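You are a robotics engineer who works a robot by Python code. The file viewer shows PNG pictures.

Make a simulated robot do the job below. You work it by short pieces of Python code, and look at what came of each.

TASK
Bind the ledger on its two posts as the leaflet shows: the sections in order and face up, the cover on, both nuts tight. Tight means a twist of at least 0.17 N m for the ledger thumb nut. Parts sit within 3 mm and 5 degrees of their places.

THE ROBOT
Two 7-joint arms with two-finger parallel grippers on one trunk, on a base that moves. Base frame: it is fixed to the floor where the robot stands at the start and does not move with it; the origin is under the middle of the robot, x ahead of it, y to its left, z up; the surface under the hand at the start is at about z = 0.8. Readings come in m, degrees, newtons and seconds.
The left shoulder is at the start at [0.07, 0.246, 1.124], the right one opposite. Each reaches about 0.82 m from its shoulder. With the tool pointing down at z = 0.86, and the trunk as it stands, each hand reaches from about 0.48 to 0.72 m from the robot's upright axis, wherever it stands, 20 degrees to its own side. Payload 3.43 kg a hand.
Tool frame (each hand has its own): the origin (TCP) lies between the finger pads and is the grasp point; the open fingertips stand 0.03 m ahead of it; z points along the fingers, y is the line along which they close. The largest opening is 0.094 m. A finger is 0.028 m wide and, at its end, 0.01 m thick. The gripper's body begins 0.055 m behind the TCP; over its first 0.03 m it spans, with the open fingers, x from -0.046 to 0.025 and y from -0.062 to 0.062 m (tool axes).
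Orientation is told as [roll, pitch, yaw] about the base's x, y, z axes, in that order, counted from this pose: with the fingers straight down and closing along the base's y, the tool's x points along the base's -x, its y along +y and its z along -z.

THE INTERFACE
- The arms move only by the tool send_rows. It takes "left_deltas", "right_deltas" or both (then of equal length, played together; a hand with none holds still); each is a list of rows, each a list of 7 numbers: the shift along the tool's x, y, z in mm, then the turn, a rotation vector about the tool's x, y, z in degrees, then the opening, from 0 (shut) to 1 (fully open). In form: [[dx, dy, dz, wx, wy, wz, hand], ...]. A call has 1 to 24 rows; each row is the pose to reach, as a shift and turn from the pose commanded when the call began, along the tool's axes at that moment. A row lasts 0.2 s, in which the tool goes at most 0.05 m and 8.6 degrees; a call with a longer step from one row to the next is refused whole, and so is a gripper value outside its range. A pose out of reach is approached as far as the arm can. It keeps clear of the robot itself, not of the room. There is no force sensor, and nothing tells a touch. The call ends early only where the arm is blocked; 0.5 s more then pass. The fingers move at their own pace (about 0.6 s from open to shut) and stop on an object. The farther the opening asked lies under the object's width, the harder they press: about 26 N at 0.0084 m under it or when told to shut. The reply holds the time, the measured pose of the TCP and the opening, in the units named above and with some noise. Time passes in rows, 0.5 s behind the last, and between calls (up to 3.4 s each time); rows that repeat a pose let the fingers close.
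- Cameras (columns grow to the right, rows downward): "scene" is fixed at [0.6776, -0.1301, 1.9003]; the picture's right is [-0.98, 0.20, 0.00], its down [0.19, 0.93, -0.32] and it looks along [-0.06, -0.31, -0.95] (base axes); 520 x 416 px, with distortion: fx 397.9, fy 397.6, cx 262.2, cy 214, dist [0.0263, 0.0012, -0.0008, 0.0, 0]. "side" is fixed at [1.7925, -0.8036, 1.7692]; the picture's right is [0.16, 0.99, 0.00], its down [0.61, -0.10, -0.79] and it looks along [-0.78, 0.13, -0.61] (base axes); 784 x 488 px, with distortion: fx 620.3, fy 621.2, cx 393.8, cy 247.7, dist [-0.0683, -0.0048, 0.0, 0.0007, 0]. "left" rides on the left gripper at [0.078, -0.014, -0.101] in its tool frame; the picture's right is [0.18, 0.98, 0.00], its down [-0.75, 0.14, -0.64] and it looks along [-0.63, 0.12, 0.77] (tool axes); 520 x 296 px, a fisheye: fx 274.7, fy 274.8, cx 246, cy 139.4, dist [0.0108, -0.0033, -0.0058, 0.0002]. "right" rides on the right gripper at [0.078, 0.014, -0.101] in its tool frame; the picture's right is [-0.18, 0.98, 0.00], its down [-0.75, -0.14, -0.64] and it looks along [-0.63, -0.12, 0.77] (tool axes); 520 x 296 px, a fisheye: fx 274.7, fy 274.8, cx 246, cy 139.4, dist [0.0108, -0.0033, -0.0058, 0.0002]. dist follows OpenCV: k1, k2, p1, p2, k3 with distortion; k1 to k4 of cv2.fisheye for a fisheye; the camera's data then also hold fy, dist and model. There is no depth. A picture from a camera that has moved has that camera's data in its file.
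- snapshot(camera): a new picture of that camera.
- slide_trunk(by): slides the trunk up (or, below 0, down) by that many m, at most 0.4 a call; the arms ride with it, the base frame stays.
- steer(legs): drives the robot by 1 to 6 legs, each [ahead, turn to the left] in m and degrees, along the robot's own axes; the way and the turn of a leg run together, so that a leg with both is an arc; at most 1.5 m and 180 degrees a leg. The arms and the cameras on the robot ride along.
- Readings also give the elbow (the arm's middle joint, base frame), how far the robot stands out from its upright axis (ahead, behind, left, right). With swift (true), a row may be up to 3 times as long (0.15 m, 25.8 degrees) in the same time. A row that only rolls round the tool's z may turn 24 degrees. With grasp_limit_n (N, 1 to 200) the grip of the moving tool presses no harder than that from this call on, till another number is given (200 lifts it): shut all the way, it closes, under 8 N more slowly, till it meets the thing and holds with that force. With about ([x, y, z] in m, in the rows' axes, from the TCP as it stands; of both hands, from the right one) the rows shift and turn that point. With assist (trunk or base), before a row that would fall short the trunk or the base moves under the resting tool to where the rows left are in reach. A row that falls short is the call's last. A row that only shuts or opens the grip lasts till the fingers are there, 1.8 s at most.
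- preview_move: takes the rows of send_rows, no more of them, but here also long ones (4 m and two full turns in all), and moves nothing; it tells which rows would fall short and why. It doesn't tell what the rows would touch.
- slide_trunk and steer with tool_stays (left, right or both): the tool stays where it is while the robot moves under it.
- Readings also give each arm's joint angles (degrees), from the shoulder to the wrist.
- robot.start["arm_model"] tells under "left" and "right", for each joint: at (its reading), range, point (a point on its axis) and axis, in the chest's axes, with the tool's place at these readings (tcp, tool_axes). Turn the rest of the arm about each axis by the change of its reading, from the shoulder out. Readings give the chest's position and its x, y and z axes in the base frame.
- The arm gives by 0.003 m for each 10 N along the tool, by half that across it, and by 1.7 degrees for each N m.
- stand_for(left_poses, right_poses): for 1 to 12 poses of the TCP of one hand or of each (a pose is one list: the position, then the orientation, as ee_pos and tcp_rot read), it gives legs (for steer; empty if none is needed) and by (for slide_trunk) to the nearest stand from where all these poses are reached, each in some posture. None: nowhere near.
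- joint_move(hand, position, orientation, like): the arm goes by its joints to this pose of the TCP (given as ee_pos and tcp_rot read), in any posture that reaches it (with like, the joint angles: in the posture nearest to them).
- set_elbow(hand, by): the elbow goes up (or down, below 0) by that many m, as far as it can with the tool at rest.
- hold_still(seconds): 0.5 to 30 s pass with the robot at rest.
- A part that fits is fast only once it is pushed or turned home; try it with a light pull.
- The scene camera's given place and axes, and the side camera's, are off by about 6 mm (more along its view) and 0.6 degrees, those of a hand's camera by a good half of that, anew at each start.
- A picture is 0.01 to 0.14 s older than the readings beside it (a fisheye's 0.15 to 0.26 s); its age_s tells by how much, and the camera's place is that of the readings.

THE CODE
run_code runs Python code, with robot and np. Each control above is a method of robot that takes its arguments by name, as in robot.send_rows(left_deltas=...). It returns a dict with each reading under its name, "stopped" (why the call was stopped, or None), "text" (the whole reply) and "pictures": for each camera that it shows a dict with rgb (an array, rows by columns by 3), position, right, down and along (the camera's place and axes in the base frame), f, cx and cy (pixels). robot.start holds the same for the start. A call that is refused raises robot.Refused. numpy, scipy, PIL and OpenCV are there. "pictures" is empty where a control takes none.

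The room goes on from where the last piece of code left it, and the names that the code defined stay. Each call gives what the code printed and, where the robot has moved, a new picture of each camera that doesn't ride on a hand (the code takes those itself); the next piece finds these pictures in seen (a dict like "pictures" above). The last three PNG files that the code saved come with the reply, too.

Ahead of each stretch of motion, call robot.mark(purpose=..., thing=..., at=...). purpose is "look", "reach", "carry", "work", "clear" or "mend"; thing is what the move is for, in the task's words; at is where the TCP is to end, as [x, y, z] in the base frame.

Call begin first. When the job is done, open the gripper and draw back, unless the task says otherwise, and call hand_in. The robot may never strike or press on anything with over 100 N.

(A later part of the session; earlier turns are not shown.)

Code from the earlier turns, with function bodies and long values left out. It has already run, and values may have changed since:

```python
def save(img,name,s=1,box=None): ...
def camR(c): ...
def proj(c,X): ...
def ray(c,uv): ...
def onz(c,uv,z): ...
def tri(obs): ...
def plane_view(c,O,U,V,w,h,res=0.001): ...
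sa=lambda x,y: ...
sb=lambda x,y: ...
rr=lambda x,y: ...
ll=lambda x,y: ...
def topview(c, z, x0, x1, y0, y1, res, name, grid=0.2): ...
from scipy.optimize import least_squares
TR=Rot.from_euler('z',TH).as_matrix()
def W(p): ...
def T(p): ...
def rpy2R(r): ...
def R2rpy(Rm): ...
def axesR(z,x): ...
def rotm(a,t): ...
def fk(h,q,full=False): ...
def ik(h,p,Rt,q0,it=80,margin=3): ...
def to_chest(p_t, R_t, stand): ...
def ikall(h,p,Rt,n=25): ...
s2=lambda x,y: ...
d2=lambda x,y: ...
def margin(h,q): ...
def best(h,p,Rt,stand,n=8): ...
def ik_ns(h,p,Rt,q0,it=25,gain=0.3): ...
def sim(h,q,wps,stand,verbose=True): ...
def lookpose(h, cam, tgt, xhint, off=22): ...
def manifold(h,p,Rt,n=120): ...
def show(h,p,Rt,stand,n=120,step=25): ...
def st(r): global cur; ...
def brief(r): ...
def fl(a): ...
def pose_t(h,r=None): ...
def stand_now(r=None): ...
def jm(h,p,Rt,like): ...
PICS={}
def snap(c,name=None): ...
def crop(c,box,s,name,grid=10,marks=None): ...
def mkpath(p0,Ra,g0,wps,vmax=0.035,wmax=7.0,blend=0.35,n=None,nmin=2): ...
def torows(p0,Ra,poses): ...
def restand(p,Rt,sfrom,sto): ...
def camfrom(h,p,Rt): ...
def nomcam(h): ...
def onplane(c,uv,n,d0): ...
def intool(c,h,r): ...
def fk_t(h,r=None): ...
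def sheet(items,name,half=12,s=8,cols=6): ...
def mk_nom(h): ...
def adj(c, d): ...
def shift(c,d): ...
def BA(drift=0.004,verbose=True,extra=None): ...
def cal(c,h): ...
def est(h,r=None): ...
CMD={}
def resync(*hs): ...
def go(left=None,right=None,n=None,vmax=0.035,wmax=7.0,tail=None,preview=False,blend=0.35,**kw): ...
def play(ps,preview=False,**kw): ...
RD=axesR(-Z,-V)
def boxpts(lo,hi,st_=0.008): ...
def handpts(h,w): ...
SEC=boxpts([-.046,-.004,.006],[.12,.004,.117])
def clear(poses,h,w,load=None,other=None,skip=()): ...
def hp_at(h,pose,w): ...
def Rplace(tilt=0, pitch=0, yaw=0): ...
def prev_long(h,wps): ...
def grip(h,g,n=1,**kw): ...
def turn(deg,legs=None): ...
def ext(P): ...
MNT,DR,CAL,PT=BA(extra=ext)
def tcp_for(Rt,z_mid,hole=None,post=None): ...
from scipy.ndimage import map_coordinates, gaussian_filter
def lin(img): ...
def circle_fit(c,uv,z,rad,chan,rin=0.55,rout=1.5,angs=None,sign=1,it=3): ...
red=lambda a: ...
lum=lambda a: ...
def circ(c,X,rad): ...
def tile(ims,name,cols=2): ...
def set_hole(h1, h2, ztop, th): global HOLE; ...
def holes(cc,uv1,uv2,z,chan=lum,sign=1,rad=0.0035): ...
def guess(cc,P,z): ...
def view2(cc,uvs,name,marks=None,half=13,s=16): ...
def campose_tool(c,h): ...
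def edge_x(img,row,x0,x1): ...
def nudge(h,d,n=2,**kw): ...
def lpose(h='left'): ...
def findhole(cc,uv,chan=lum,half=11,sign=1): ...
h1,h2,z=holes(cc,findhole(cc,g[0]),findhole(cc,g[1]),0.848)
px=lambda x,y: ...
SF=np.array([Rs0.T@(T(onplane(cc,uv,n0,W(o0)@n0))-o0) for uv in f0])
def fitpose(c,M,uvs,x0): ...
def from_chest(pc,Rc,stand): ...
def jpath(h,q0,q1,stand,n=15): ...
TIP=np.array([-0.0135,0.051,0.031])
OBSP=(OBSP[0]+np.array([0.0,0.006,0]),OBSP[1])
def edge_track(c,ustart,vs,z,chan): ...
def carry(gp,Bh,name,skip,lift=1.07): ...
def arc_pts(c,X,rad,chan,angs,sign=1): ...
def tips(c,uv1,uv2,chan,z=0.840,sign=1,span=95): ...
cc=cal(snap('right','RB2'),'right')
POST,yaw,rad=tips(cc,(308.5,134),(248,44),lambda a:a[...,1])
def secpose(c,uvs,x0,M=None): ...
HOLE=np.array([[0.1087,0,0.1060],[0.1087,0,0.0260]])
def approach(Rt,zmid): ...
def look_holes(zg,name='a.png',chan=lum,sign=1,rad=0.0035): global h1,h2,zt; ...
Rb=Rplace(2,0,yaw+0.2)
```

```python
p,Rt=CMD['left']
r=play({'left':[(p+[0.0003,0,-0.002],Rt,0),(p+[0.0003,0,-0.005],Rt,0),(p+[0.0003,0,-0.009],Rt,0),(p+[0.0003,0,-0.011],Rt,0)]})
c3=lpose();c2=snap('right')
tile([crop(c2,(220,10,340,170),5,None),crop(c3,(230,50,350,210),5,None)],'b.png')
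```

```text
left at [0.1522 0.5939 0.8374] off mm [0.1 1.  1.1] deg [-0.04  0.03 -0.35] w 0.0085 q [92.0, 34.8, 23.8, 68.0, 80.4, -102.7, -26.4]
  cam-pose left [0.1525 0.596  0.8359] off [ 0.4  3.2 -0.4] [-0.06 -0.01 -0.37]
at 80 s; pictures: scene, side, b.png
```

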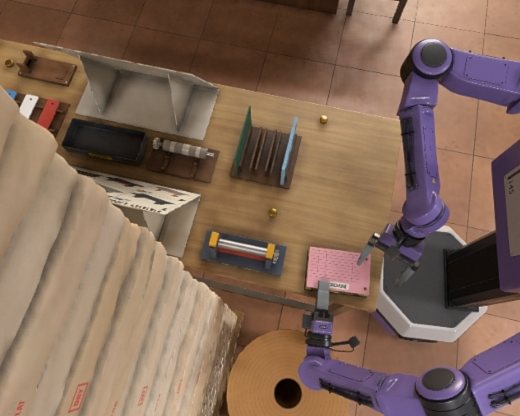

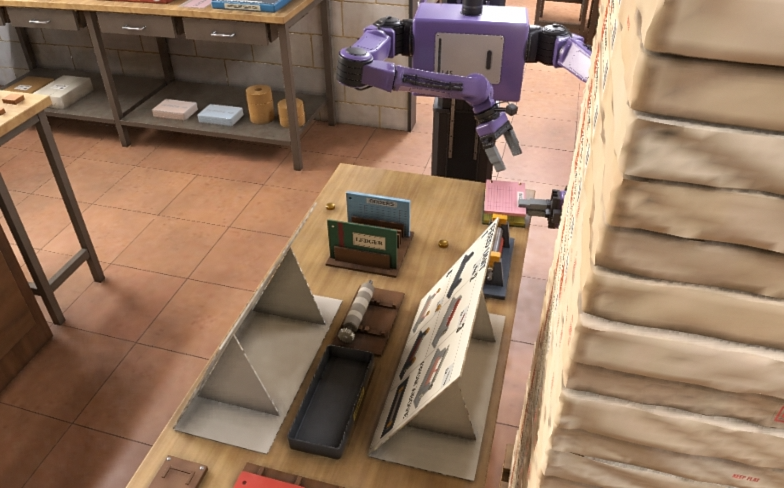

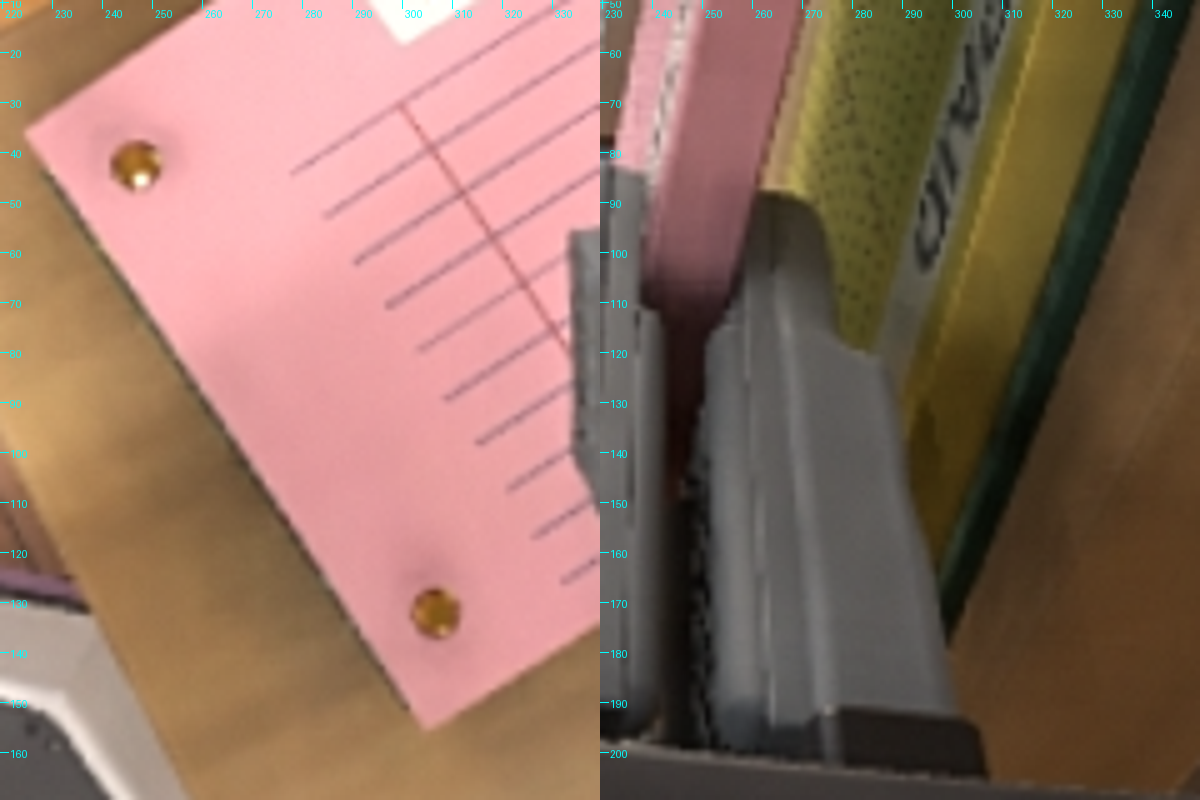

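```python
def right_for_tip(tgt):
    c=snap('right');pc2,Rc2=campose_tool(c,'right');return CMD['right'][0]+np.array(tgt)-(pc2+Rc2@TIP)
p,Rt=CMD['left'];hm=p+Rt@HOLE.mean(0);print(hm)
newmid=np.array([0.0485,0.5115,0]);Rc=Rplace(4.5,2.5,-1.0)
pc=newmid-Rc@HOLE.mean(0)+[0,-0.002,0];pc[2]=0.8335;print(pc)
pP=right_for_tip([0.0475,0.5085,0.8185]);RR=CMD['right'][1]
wl=[(pc,Rc,0)];wr=[(pP+[0,0.003,0.045],RR,1),(pP+[0,0,0.012],RR,1)]
robot.mark(purpose='carry',thing='pink section',at=fl(W(pc)))
if 'every row' in go(left=wl,right=wr,n=7,preview=True):
    r=go(left=wl,right=wr,n=7)
    c3=lpose();c2=lpose('right')
    tile([crop(c2,(240,0,420,180),4,None),crop(c3,(200,20,380,200),4,None)],'b.png')
```

```text
[0.0502 0.5162 0.8325]
[0.1592 0.572  0.8335]
7 rows: every row is in reach
left at [0.1583 0.5722 0.834 ] off mm [-0.9  0.2  0.5] deg [-0.26  0.11  0.02] w 0.0085 q [90.2, 29.9, 25.3, 62.3, 77.8, -105.7, -23.9]
right at [-0.0024  0.5205  0.8657] off mm [-0.9 -0.5 -0. ] deg [-0.14  0.12 -0.01] w 0.0939 q [88.3, 10.3, 75.2, 112.9, 41.0, 61.8, 34.0]
  cam-pose left [0.1588 0.5735 0.8332] off [-0.4  1.5 -0.3] [-0.19  0.13 -0.07]
  cam-pose right [-0.0028  0.518   0.8669] off [-1.3 -3.   1.2] [0.04 0.08 0.04]
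at 82 s; pictures: scene, side, b.png
```

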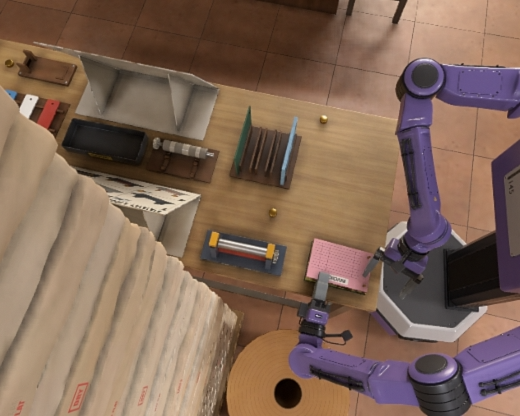

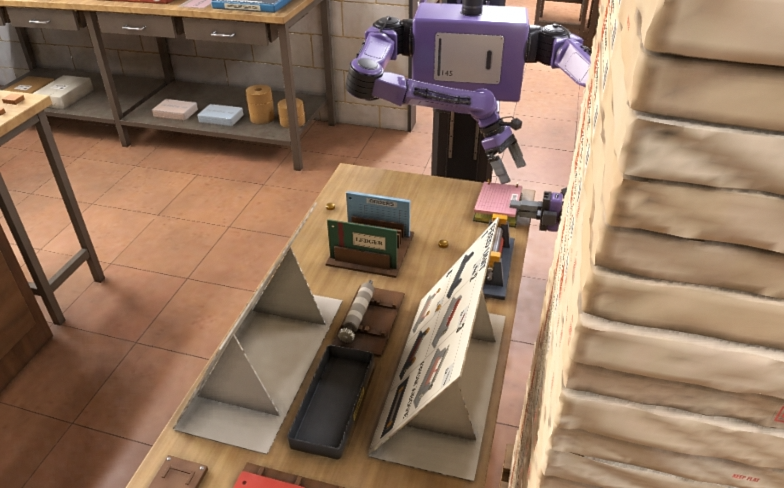

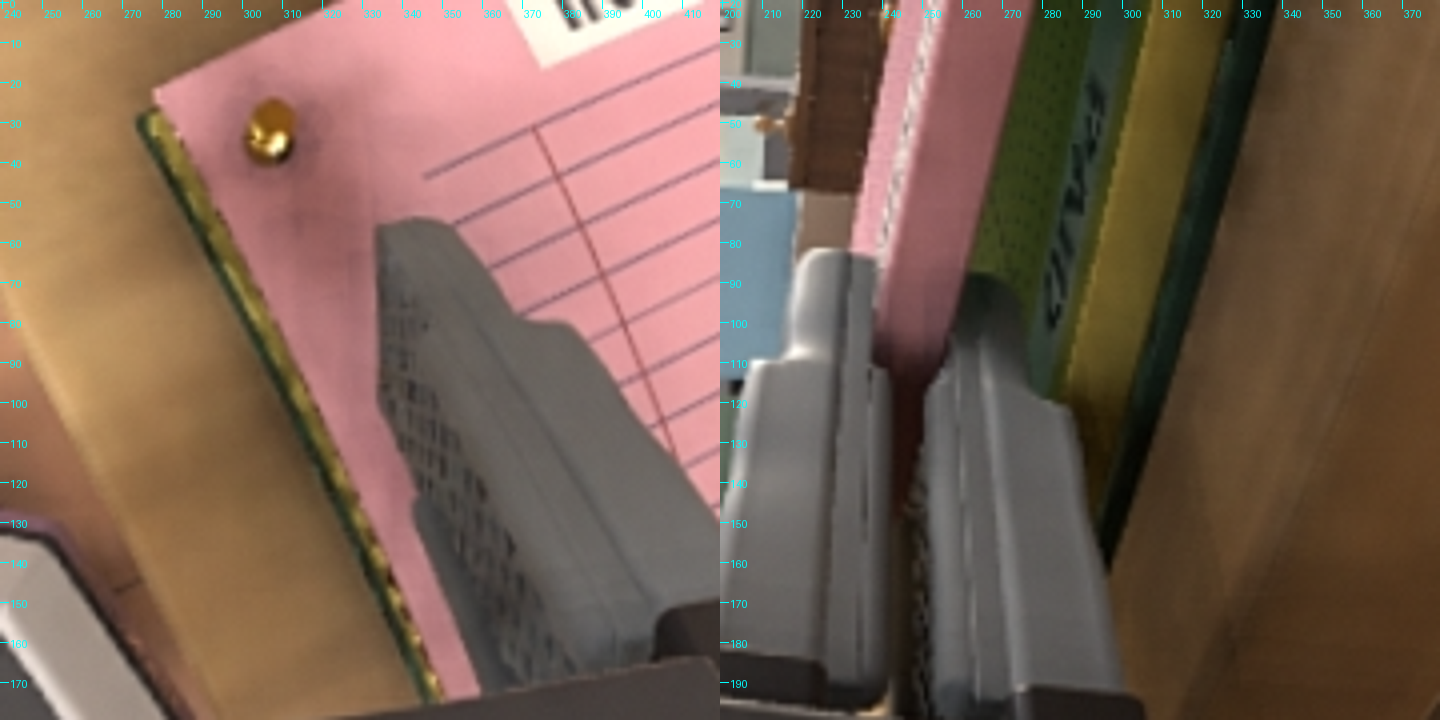

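```python
def release(name,pP,g=0.14,out=0.034):
    p,Rt=CMD['left'];pr,Rr=CMD['right'];b=-Rt[:,2].copy();b[2]=0;b/=np.linalg.norm(b)
    robot.mark(purpose='clear',thing=name,at=fl(W(p+b*out)))
    Lp=[(p,Rt,g)]*4+[(p+b*out*s,Rt,g) for s in(0.15,0.45,0.8,1,1)]
    Rp=[(pr+(pP-pr)*s,Rr,1) for s in(0.2,0.6,0.9,1,1,1,1,1,1)]
    return play({'left':Lp,'right':Rp})
r=release('pink section',pP)
c3=lpose();c2=lpose('right')
tile([crop(c2,(240,0,420,180),4,None),crop(c3,(200,20,380,200),4,None)],'b.png')
```

```text
left at [0.1592 0.6065 0.8343] off mm [-0.4  0.5  0.8] deg [-0.22  0.    0.04] w 0.0133 q [87.8, 32.3, 26.9, 56.9, 77.9, -111.7, -18.8]
right at [-0.0019  0.5209  0.8555] off mm [-0.3 -0.   1.8] deg [ 0.04 -0.28  0.06] w 0.0938 q [87.2, 10.1, 74.1, 112.3, 39.3, 60.9, 34.6]
  cam-pose left [0.159  0.6082 0.8333] off [-0.7  2.2 -0.2] [-0.22  0.05 -0.05]
  cam-pose right [-0.0023  0.5186  0.8549] off [-0.8 -2.3  1.2] [ 0.03 -0.24  0.03]
at 84 s; pictures: scene, side, b.png
```

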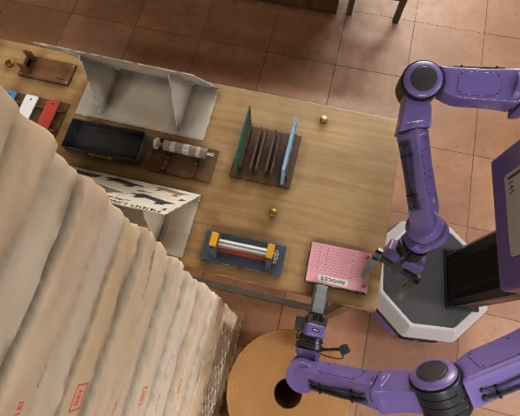

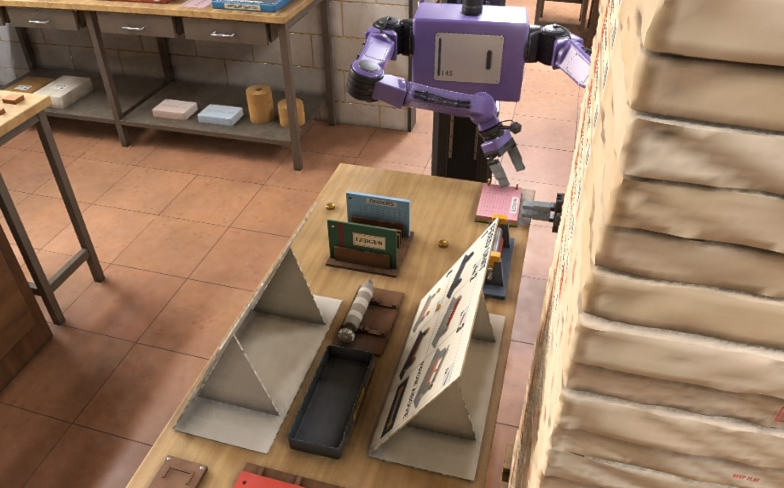

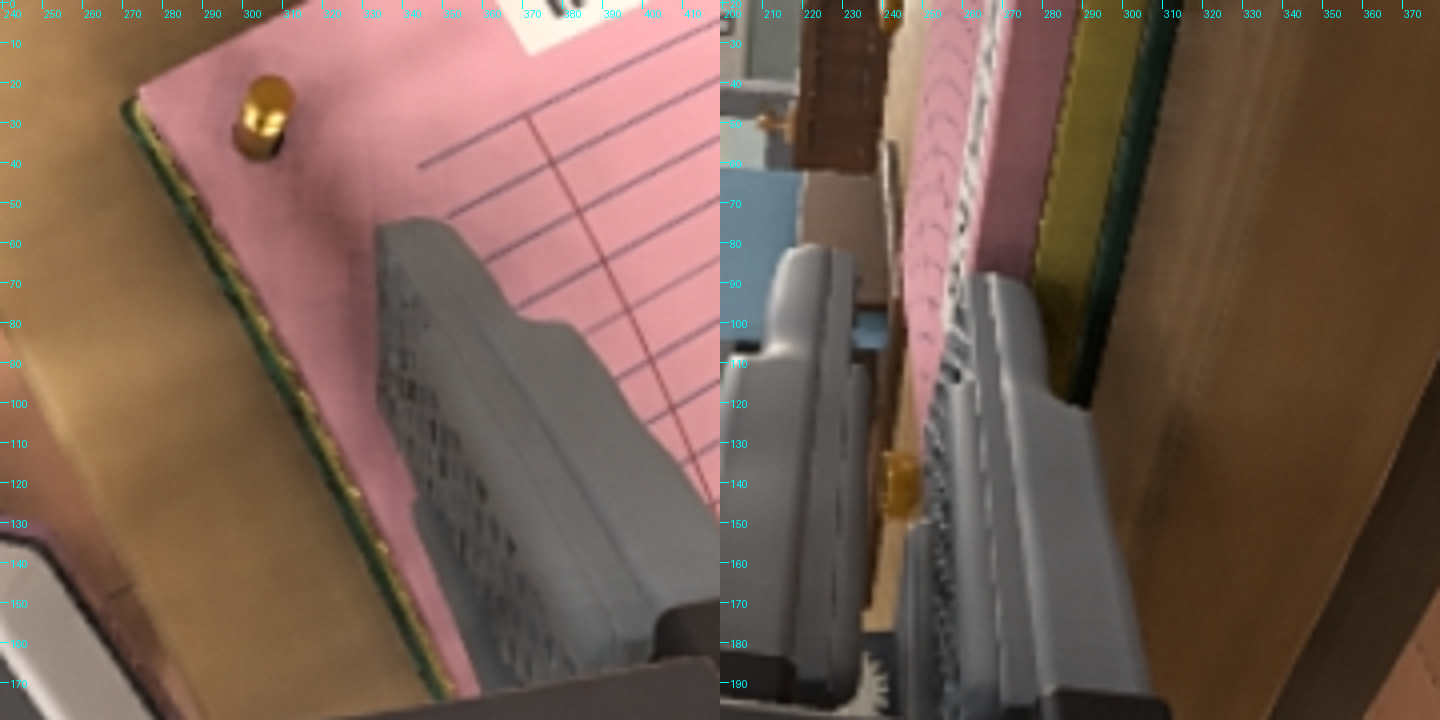

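```python
def leave_and_turn(name,nxt,Ah,u,z=0.985,g=0.5,skip=()):
    p,Rt=CMD['left'];pr,Rr=CMD['right'];midB=(np.array([0.125,0.655,1.02]),Rplace(0,58))
    wl=[(p+[0,0.015,0.04],Rplace(3,8),0.2),(*midB,0.45)];wr=[(pr+[0,0,0.045],Rr,1),(*OBSP,1)]
    if 'every row' not in go(left=wl,right=wr,preview=True): return
    robot.mark(purpose='clear',thing=name,at=fl(W(midB[0])))
    r=go(left=wl,right=wr)
    if r['stopped']: return
    snap('right','Rafter')
    robot.mark(purpose='reach',thing=nxt,at=fl(W([u,0.261,0.927])))
    turn(Ah-stand_now()[2])
    wl=[(np.array([u,0.258,z]),RD,g)]
    cl_=clear(mkpath(*CMD['left'],0.45,wl),'left',0.05,None,hp_at('right',CMD['right'],0.094),skip);print(cl_)
    if min(v[0] for v in cl_.values())<0.015 or 'every row' not in go(left=wl,wmax=7.9,preview=True): return
    go(left=wl,wmax=7.9,tail={'left':[g]});return True
if leave_and_turn('pink section','blue section',-22,0.326,skip=('yellow','pink')):
    c=lpose('left');PICS['Lpre3']=c;cl=cal(c,'left')
    print(edge_track(cl,0.326,[0.22,0.24,0.26,0.28,0.30],0.916,lambda a:a[...,2]-0.5*a[...,0]))
    tile([crop(c,(100,0,400,200),4,None,10,proj(cl,[W([0.326,v,0.916]) for v in(0.22,0.26,0.306)]+[W(PT['grnf'])])),crop(PICS['Rafter'],(200,0,500,200),4,None)],'a.png',1)
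```

```text
10 rows: every row is in reach
left at [0.1252 0.6552 1.021 ] off mm [0.2 0.2 1. ] deg [ 0.1  -0.07  0.01] w 0.0426 q [151.9, 12.1, -9.7, 97.1, 48.5, -79.5, -11.3]
right at [0.0253 0.5078 0.9216] off mm [-1.1 -0.2 -0.1] deg [-0.13  0.01  0.15] w 0.0939 q [93.7, 15.2, 80.1, 113.7, 51.8, 63.0, 25.2]
stopped: None t 88.6
  left T [0.2254 0.3899 1.0223] rot [-31.9, -0.1, -54.1] w 0.0426 q [151.9, 12.2, -9.7, 97.1, 48.4, -79.5, -11.2]
  right T [0.0646 0.309  0.9202] rot [-1.0, 32.8, -163.1] w 0.0939 q [93.6, 15.3, 80.0, 113.9, 51.6, 62.9, 25.4]
  base T [-0.3369  0.3329] -22.400000000000002 chest [-0.3359  0.332   1.124 ] -22.36
{'blue': (0.043, 18), 'cover': (0.103, 18), 'rack': (0.095, 17), 'roller': (0.115, 0), 'hand': (0.062, 8)}
17 rows: every row is in reach
left at [0.3248 0.258  0.9848] off mm [-1.2  0.  -0.2] deg [ 0.19 -0.18  0.  ] w 0.046 q [125.8, -14.1, -11.0, 58.2, 41.6, -81.9, 134.1]
  cam-pose left [0.3244 0.2601 0.9831] off [-1.6  2.1 -1.9] [ 0.   -0.16 -0.03]
[[0.22   0.3255 0.009 ]
 [0.24   0.3253 0.009 ]
 [0.26   0.325  0.009 ]
 [0.28   0.3251 0.0092]
 [0.3    0.325  0.009 ]]
at 93 s; pictures: scene, side, a.png
```

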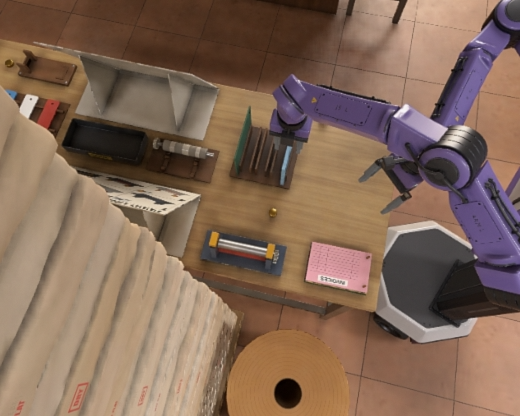

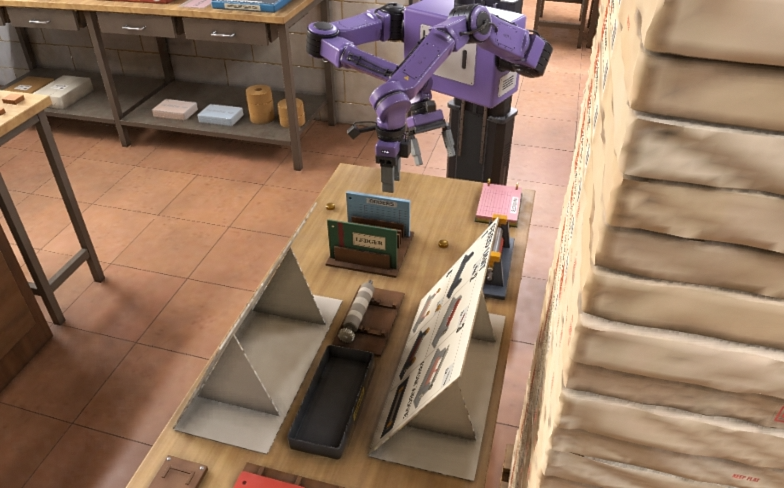

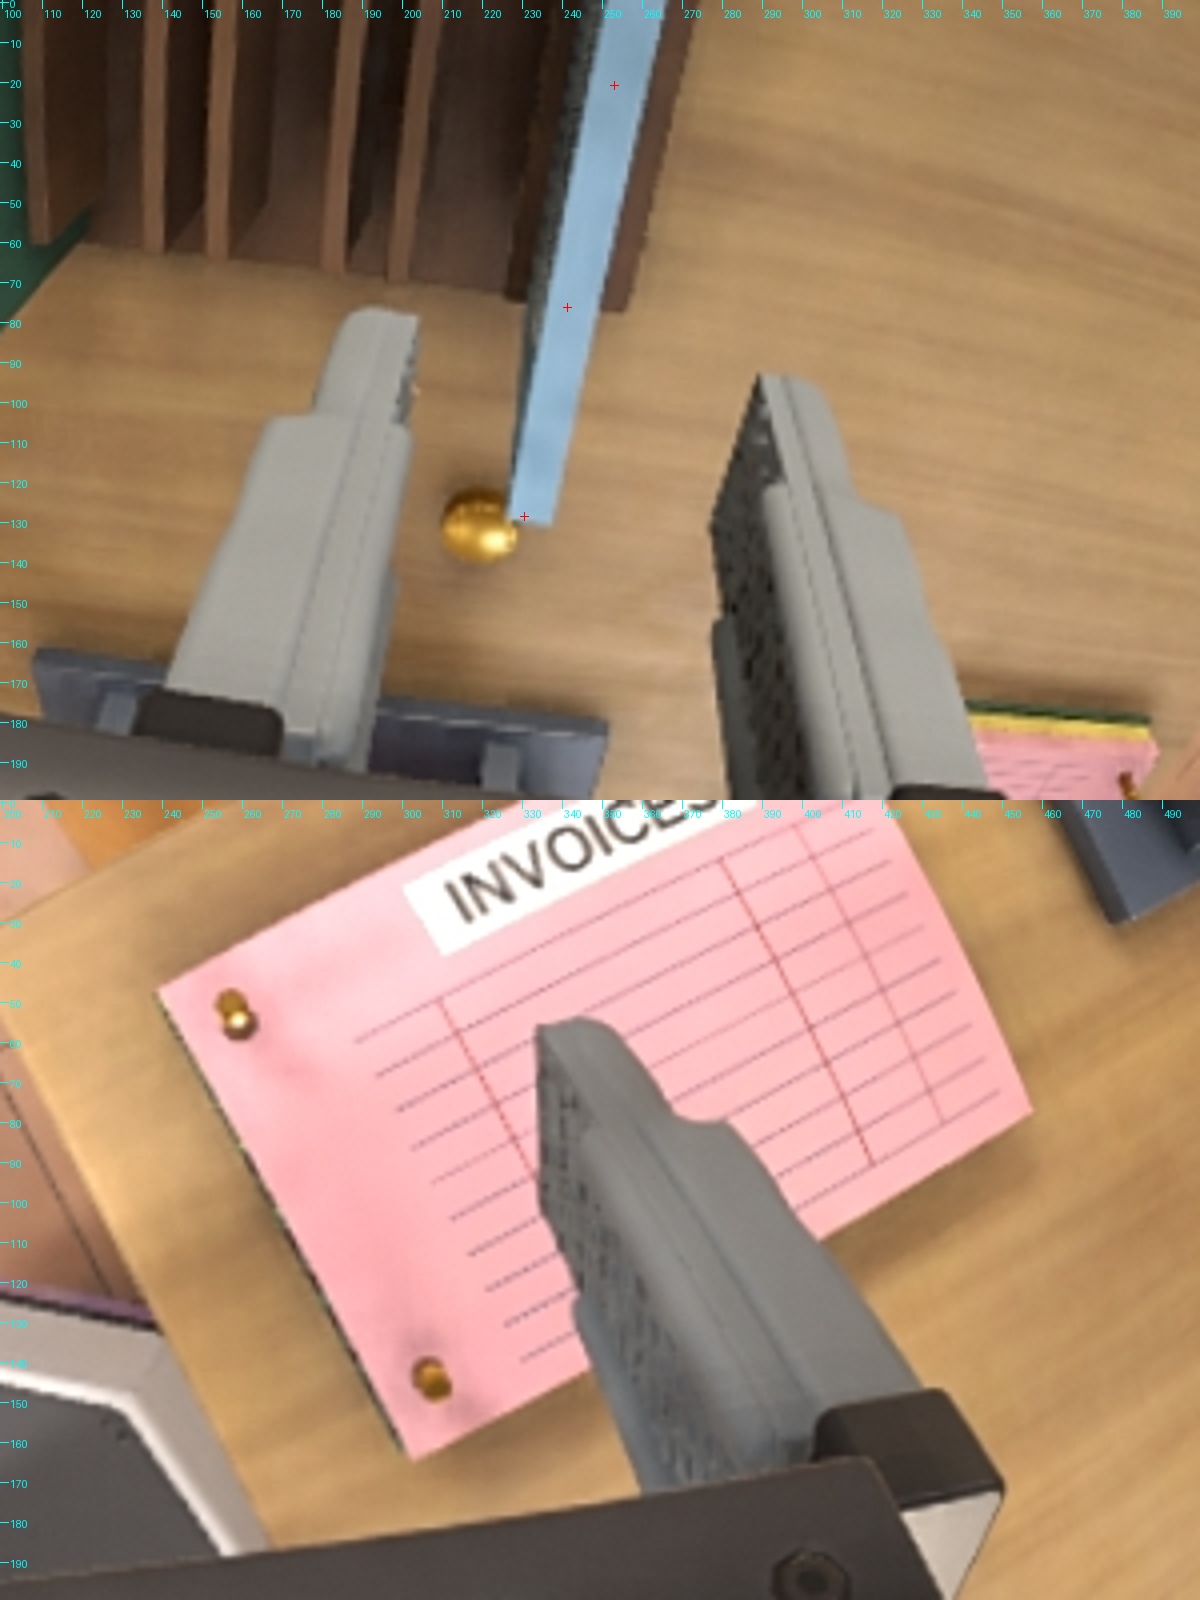

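```python
gp=np.array([0.326,0.2608,0.928])
r=go(left=[(gp+[0,0,0.032],RD,0.3),(gp,RD,0.28)],vmax=0.022)
c=lpose('left')
r=grip('left',0);c1=snap('left','Lh3a')
if 0.003<r['left_gripper_width']<0.011:
    ok=carry(gp,7.3,'blue section',('yellow','pink','blue'),1.02);print(ok)
    c2=snap('right','RB3');save(np.vstack([c1['rgb'],c2['rgb']]),'a.png',2)
```

```text
left at [0.3257 0.2613 0.9259] off mm [-0.3  0.5 -2.1] deg [ 0.24 -0.06  0.04] w 0.0266 q [120.4, -14.4, -11.7, 59.3, 40.0, -74.3, 130.6]
  cam-pose left [0.3256 0.2617 0.926 ] off [-0.4  0.9 -2. ] [ 0.17 -0.03 -0.04]
left at [0.3254 0.2608 0.9261] off mm [-0.6 -0.  -1.9] deg [ 0.28 -0.04  0.04] w 0.0086 q [120.5, -14.5, -11.6, 59.4, 40.0, -74.3, 130.7]
20 {'table': (0.099, 0), 'rack': (0.038, 0), 'hand': (0.013, 8)}
20 rows: every row is in reach
left at [0.2156 0.3903 1.0498] off mm [-0.3  0.  -0.2] deg [-0.01  0.05  0.04] w 0.0086 q [156.5, 36.4, 8.8, 98.2, 16.3, -78.6, 13.5]
stopped: None t 102.2
  left T [0.1189 0.6515 1.0506] rot [-31.9, 0.0, -25.1] w 0.0086 q [156.5, 36.3, 8.9, 98.0, 16.4, -78.7, 13.6]
  right T [0.0263 0.5069 0.9215] rot [-1.1, 32.7, -133.9] w 0.0939 q [93.6, 15.3, 80.0, 113.9, 51.6, 62.8, 25.4]
  base T [-0.3326  0.3332] 7.0 chest [-0.3353  0.3331  1.1236] 6.87
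True
at 102 s; pictures: scene, side, a.png
```

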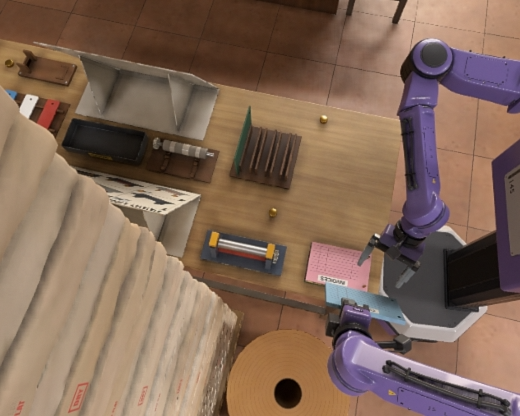

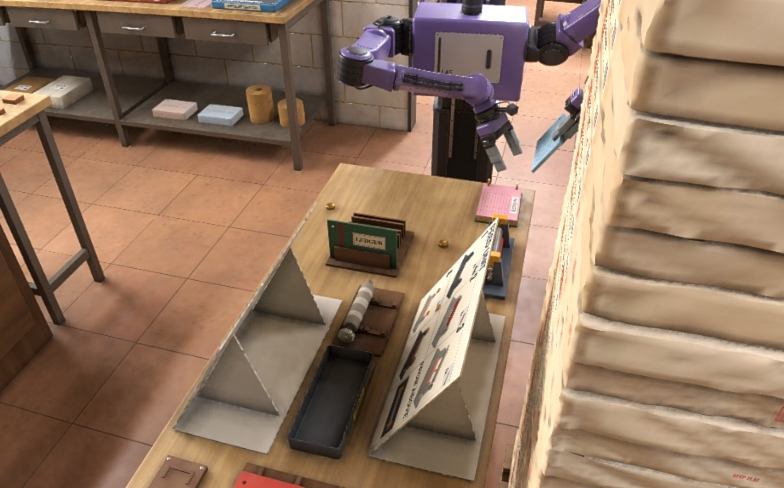

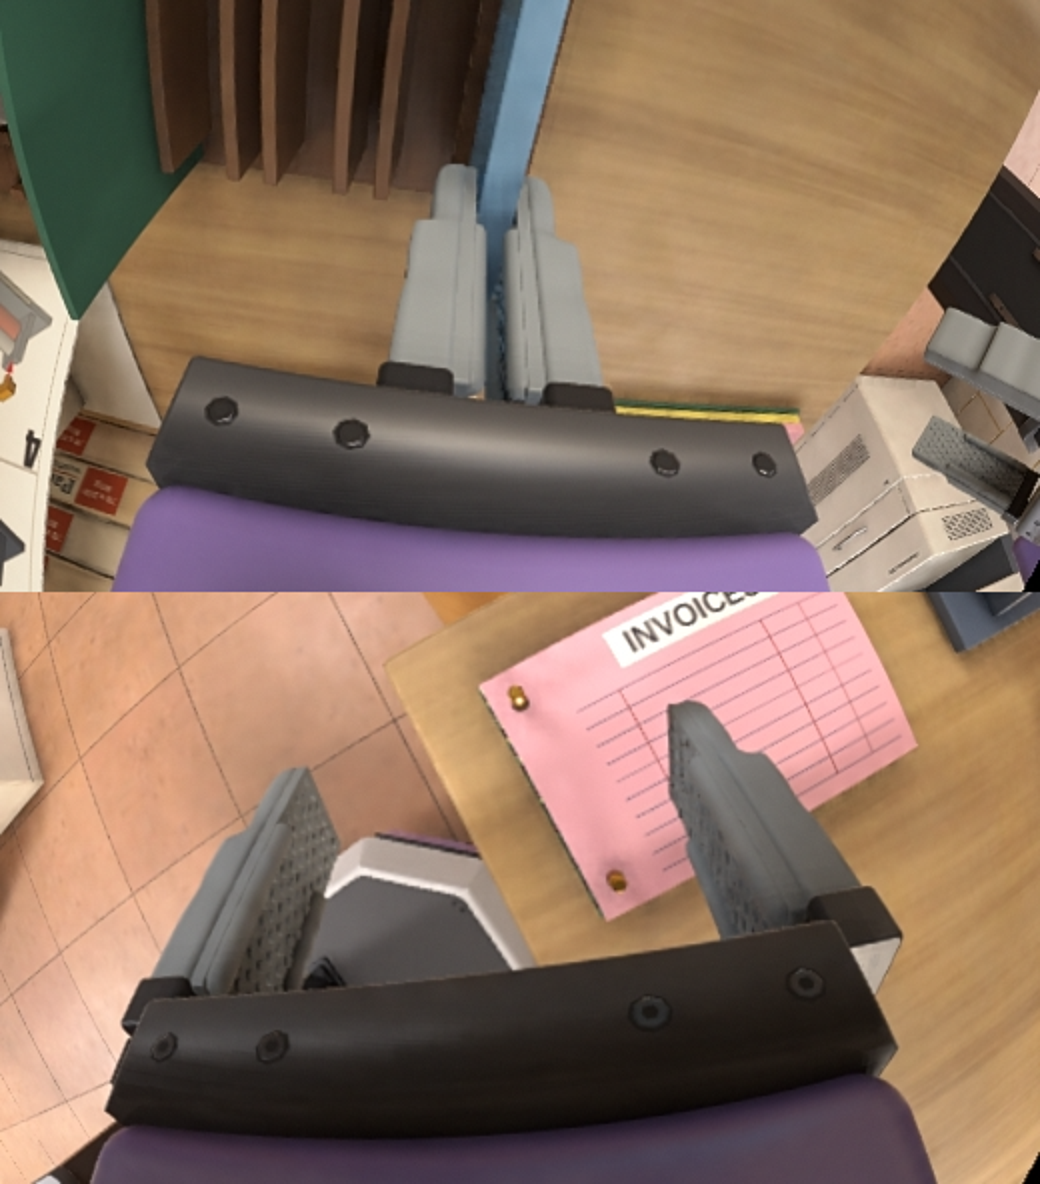

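```python
cc=cal(snap('right','RB3'),'right')
POST,yaw,rad=tips(cc,(308.8,146),(257.5,50.5),lambda a:a[...,2]+0.5*a[...,1])
view2(cc,guess(cc,POST,0.84),'c.png',np.vstack([circ(cc,p,rad) for p in POST]))
if abs(yaw)<4 and 0.0024<rad<0.0034:
    HOLE=np.array([[0.1097,0,0.1047],[0.1097,0,0.0247]])
    Rb=Rplace(2,0,yaw)
    r=approach(Rb,0.8505)
    lpose();look_holes(0.853,chan=lambda a:a[...,2]+a[...,1]-0.5*a[...,0])
```

```text
tips [0.0495 0.4687 0.84  ] [0.0477 0.5481 0.84  ] r 0.0028 fit 0.00014 spacing 0.0794 yaw 1.23 cam [0.0447 0.5094 1.0402]
{'table': (0.03, 13), 'roller': (0.065, 11), 'roll': (0.084, 13), 'hand': (0.019, 10)}
15 rows: every row is in reach
left at [0.1551 0.5757 0.854 ] off mm [-1.7  0.3 -0.4] deg [0.19 0.12 0.13] w 0.0086 q [87.7, 40.5, 40.5, 67.9, 61.7, -97.4, -19.9]
  cam-pose left [0.1549 0.5781 0.8551] off [-2.   2.7  0.8] [0.22 0.14 0.01]
holes [0.0479 0.4678 0.8552] [0.0465 0.5477 0.8552] r 0.00352 0.00349 fit 7e-05 7e-05 z 0.8552
  holes-posts mm [-1.53 -0.64] [-1.26 -0.63] yaw 1.03
at 106 s; pictures: scene, side, c.png, a.png
```

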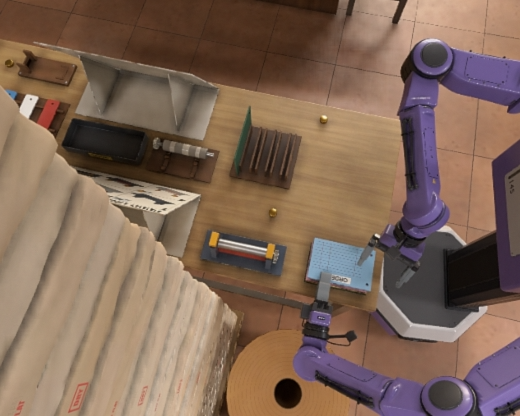

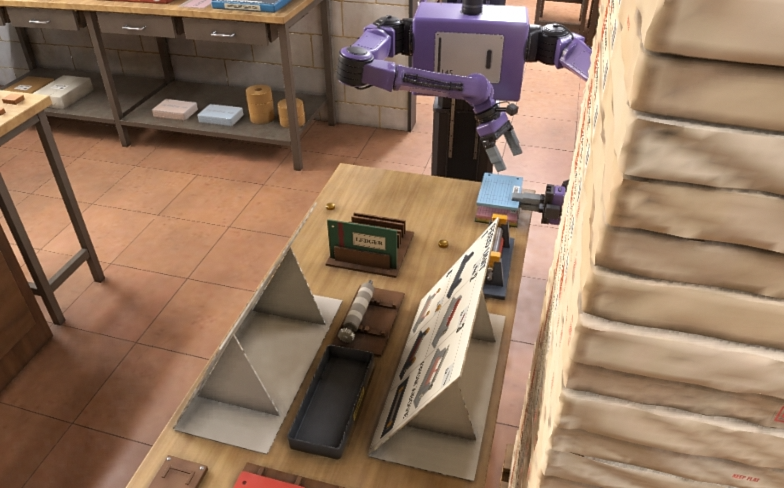

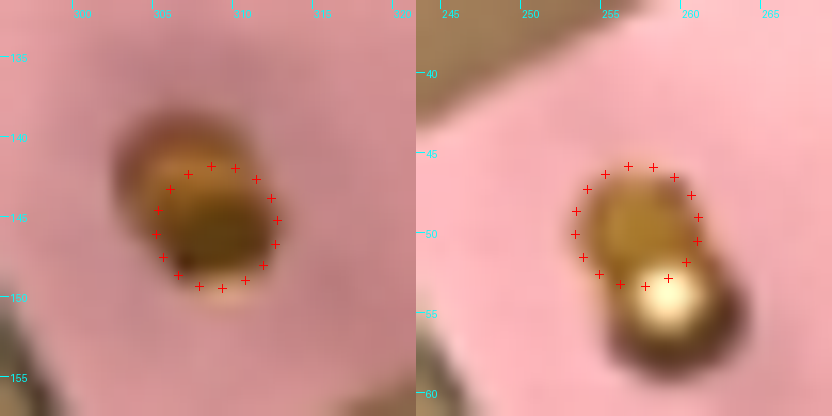

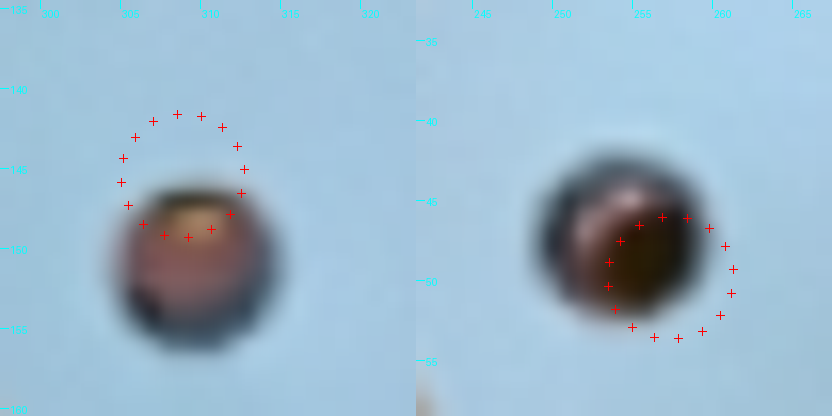

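```python
set_hole(h1[0],h2[0],zt,0.009)
Rb=Rplace(2,0,yaw+0.2)
r=play({'left':[(tcp_for(Rb,z_),Rb,0) for z_ in(0.849,0.847,0.8445,0.8425,0.8425)]})
lpose();look_holes(0.847,chan=lambda a:a[...,2]+a[...,1]-0.5*a[...,0])
```

```text
HOLE [[0.1111 0.     0.1053]
 [0.1108 0.     0.0253]]
left at [0.1566 0.5765 0.8449] off mm [-1.3  0.  -1.5] deg [ 0.19  0.11 -0.08] w 0.0086 q [85.7, 39.5, 41.1, 65.5, 62.3, -98.6, -19.7]
  cam-pose left [0.156  0.5786 0.8451] off [-1.8  2.2 -1.3] [ 0.16  0.12 -0.2 ]
holes [0.049  0.4689 0.8461] [0.0474 0.5488 0.8461] r 0.00342 0.00342 fit 0.00015 0.00027 z 0.8461
  holes-posts mm [-0.45  0.46] [-0.31  0.47] yaw 1.13
at 107 s; pictures: scene, side, a.png
```

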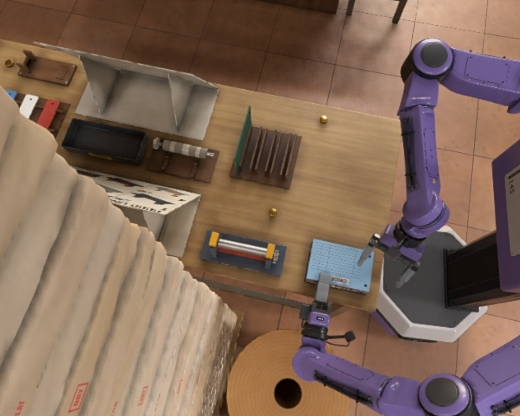

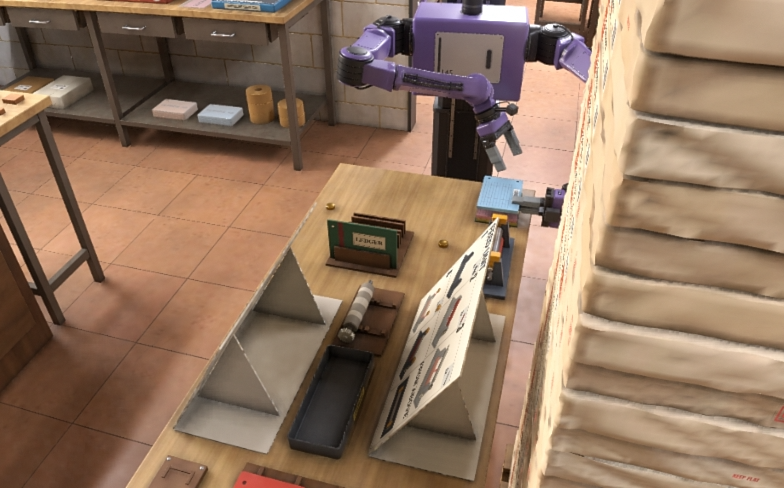

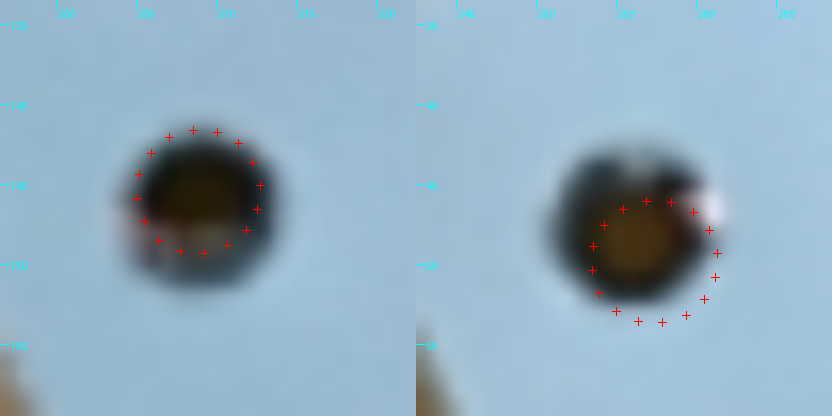

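```python
Rc=Rplace(5.3,1.5,yaw+0.2);pc=tcp_for(Rc,0.83)+[0,-0.0005,0];pc[2]=0.8432;print(pc)
m=POST.mean(0)
pP=right_for_tip([m[0]-0.0005,m[1]-0.001,0.8272]);RR=CMD['right'][1]
wl=[(pc,Rc,0)];wr=[(pP+[0,0.003,0.045],RR,1),(pP+[0,0,0.014],RR,1)]
robot.mark(purpose='carry',thing='blue section',at=fl(W(pc)))
if 'every row' in go(left=wl,right=wr,n=6,preview=True):
    r=go(left=wl,right=wr,n=6)
    c3=lpose();c2=lpose('right')
    tile([crop(c2,(240,0,420,180),4,None),crop(c3,(200,20,380,200),4,None)],'b.png')
    crop(snap('side'),(465,165,565,240),10,'a.png')
```

```text
[0.1573 0.5759 0.8432]
6 rows: every row is in reach
left at [0.1561 0.5764 0.8427] off mm [-1.2  0.5 -0.5] deg [-0.28  0.16 -0.31] w 0.0086 q [86.0, 39.5, 40.8, 65.8, 61.2, -97.6, -23.4]
right at [-0.0011  0.5221  0.8741] off mm [-0.4  1.1 -1. ] deg [-0.02  0.04 -0.03] w 0.0939 q [89.2, 10.4, 75.6, 112.9, 42.6, 61.4, 33.2]
  cam-pose left [0.1546 0.5785 0.8425] off [-2.6  2.6 -0.7] [-0.27  0.16 -0.36]
  cam-pose right [-0.0021  0.5195  0.8742] off [-1.5 -1.4 -0.8] [ 0.   -0.02  0.05]
at 109 s; pictures: scene, side, b.png, a.png
```

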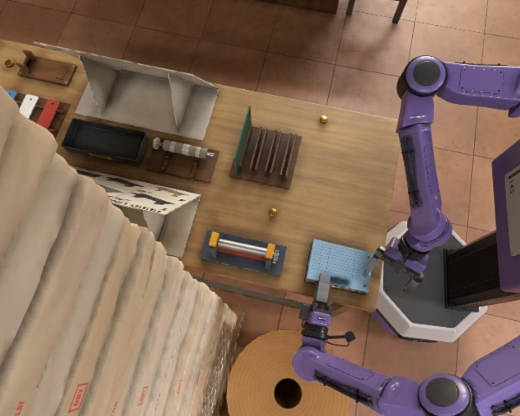

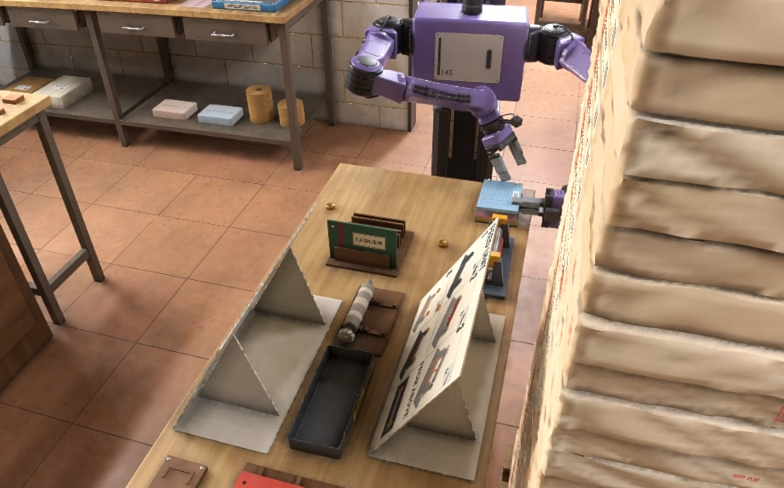

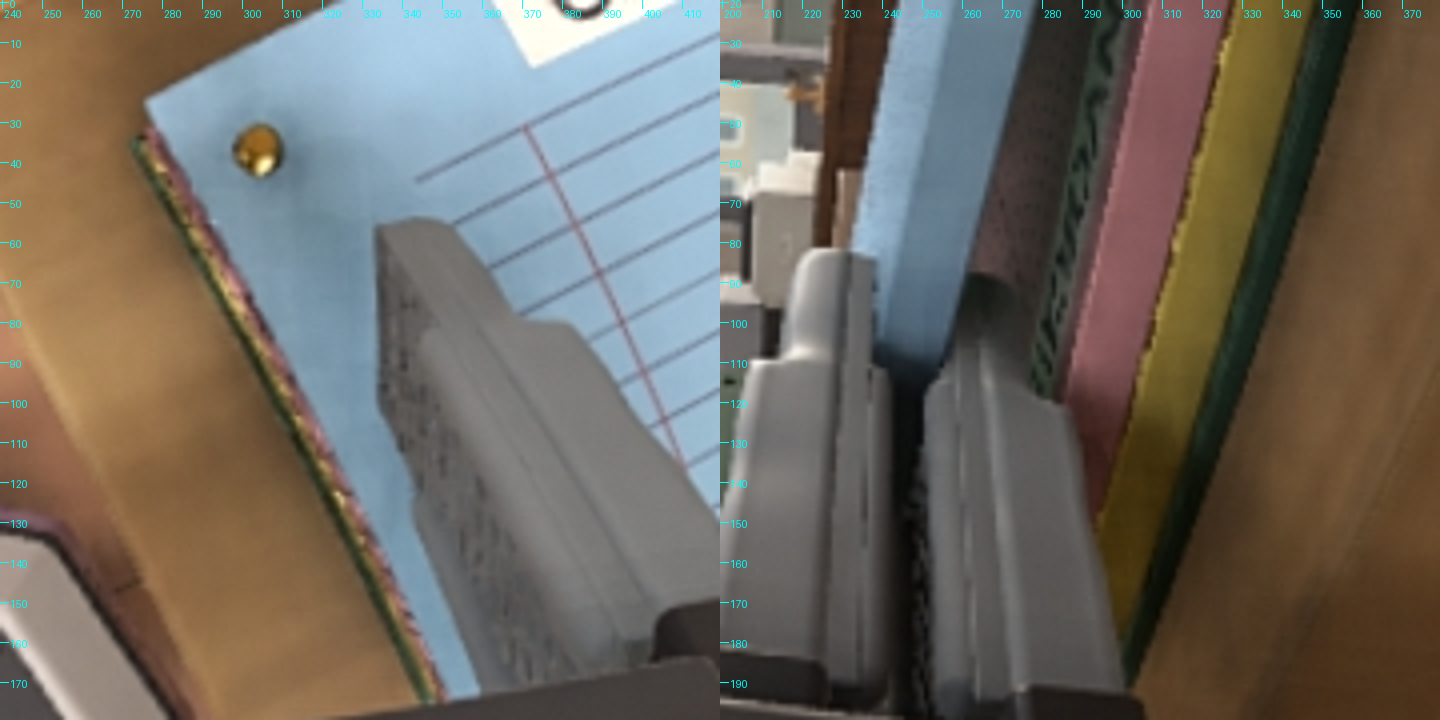

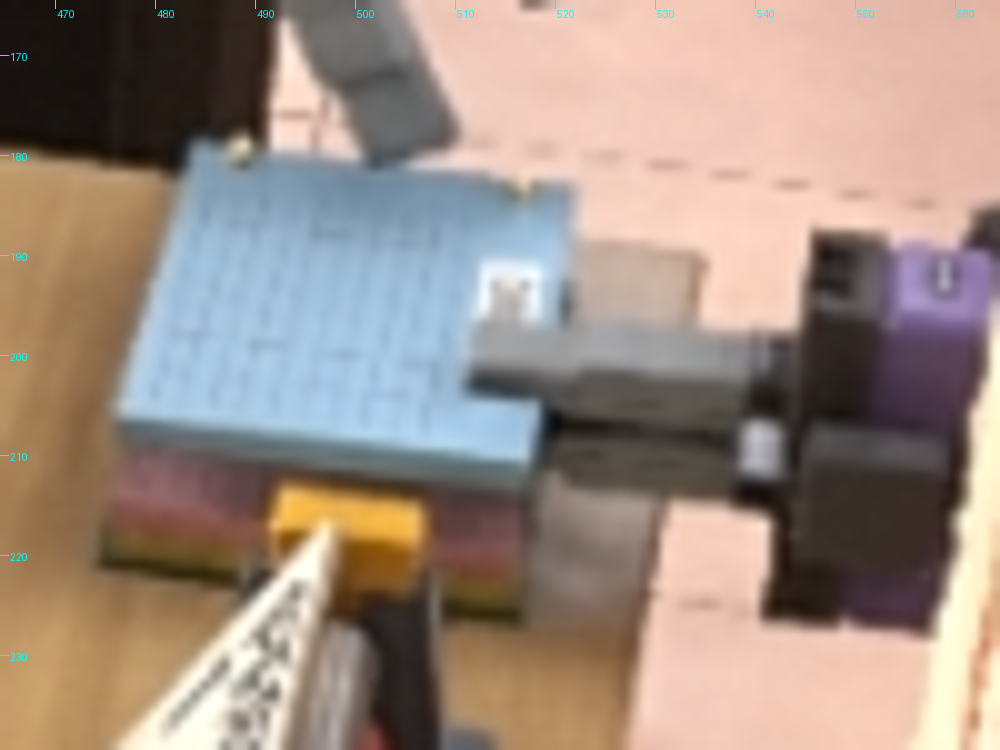

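```python
r=release('blue section',pP)
c3=lpose();c2=lpose('right')
tile([crop(c2,(240,0,420,180),4,None),crop(c3,(200,20,380,200),4,None)],'b.png')
```

```text
left at [0.1535 0.6102 0.8423] off mm [-2.9  0.3 -0.9] deg [-0.28  0.12 -0.2 ] w 0.0134 q [84.3, 41.2, 41.7, 61.2, 62.1, -103.8, -19.1]
right at [-0.0025  0.521   0.8641] off mm [-1.8  0.1  3. ] deg [-0.05 -0.87  0.09] w 0.0939 q [88.3, 9.8, 74.4, 112.4, 40.2, 60.9, 34.3]
  cam-pose left [0.1541 0.6129 0.8413] off [-2.3  3.  -1.9] [-0.31  0.11 -0.19]
  cam-pose right [-0.0015  0.5195  0.8633] off [-0.9 -1.4  2.3] [-0.01 -0.97  0.13]
at 111 s; pictures: scene, side, b.png
```

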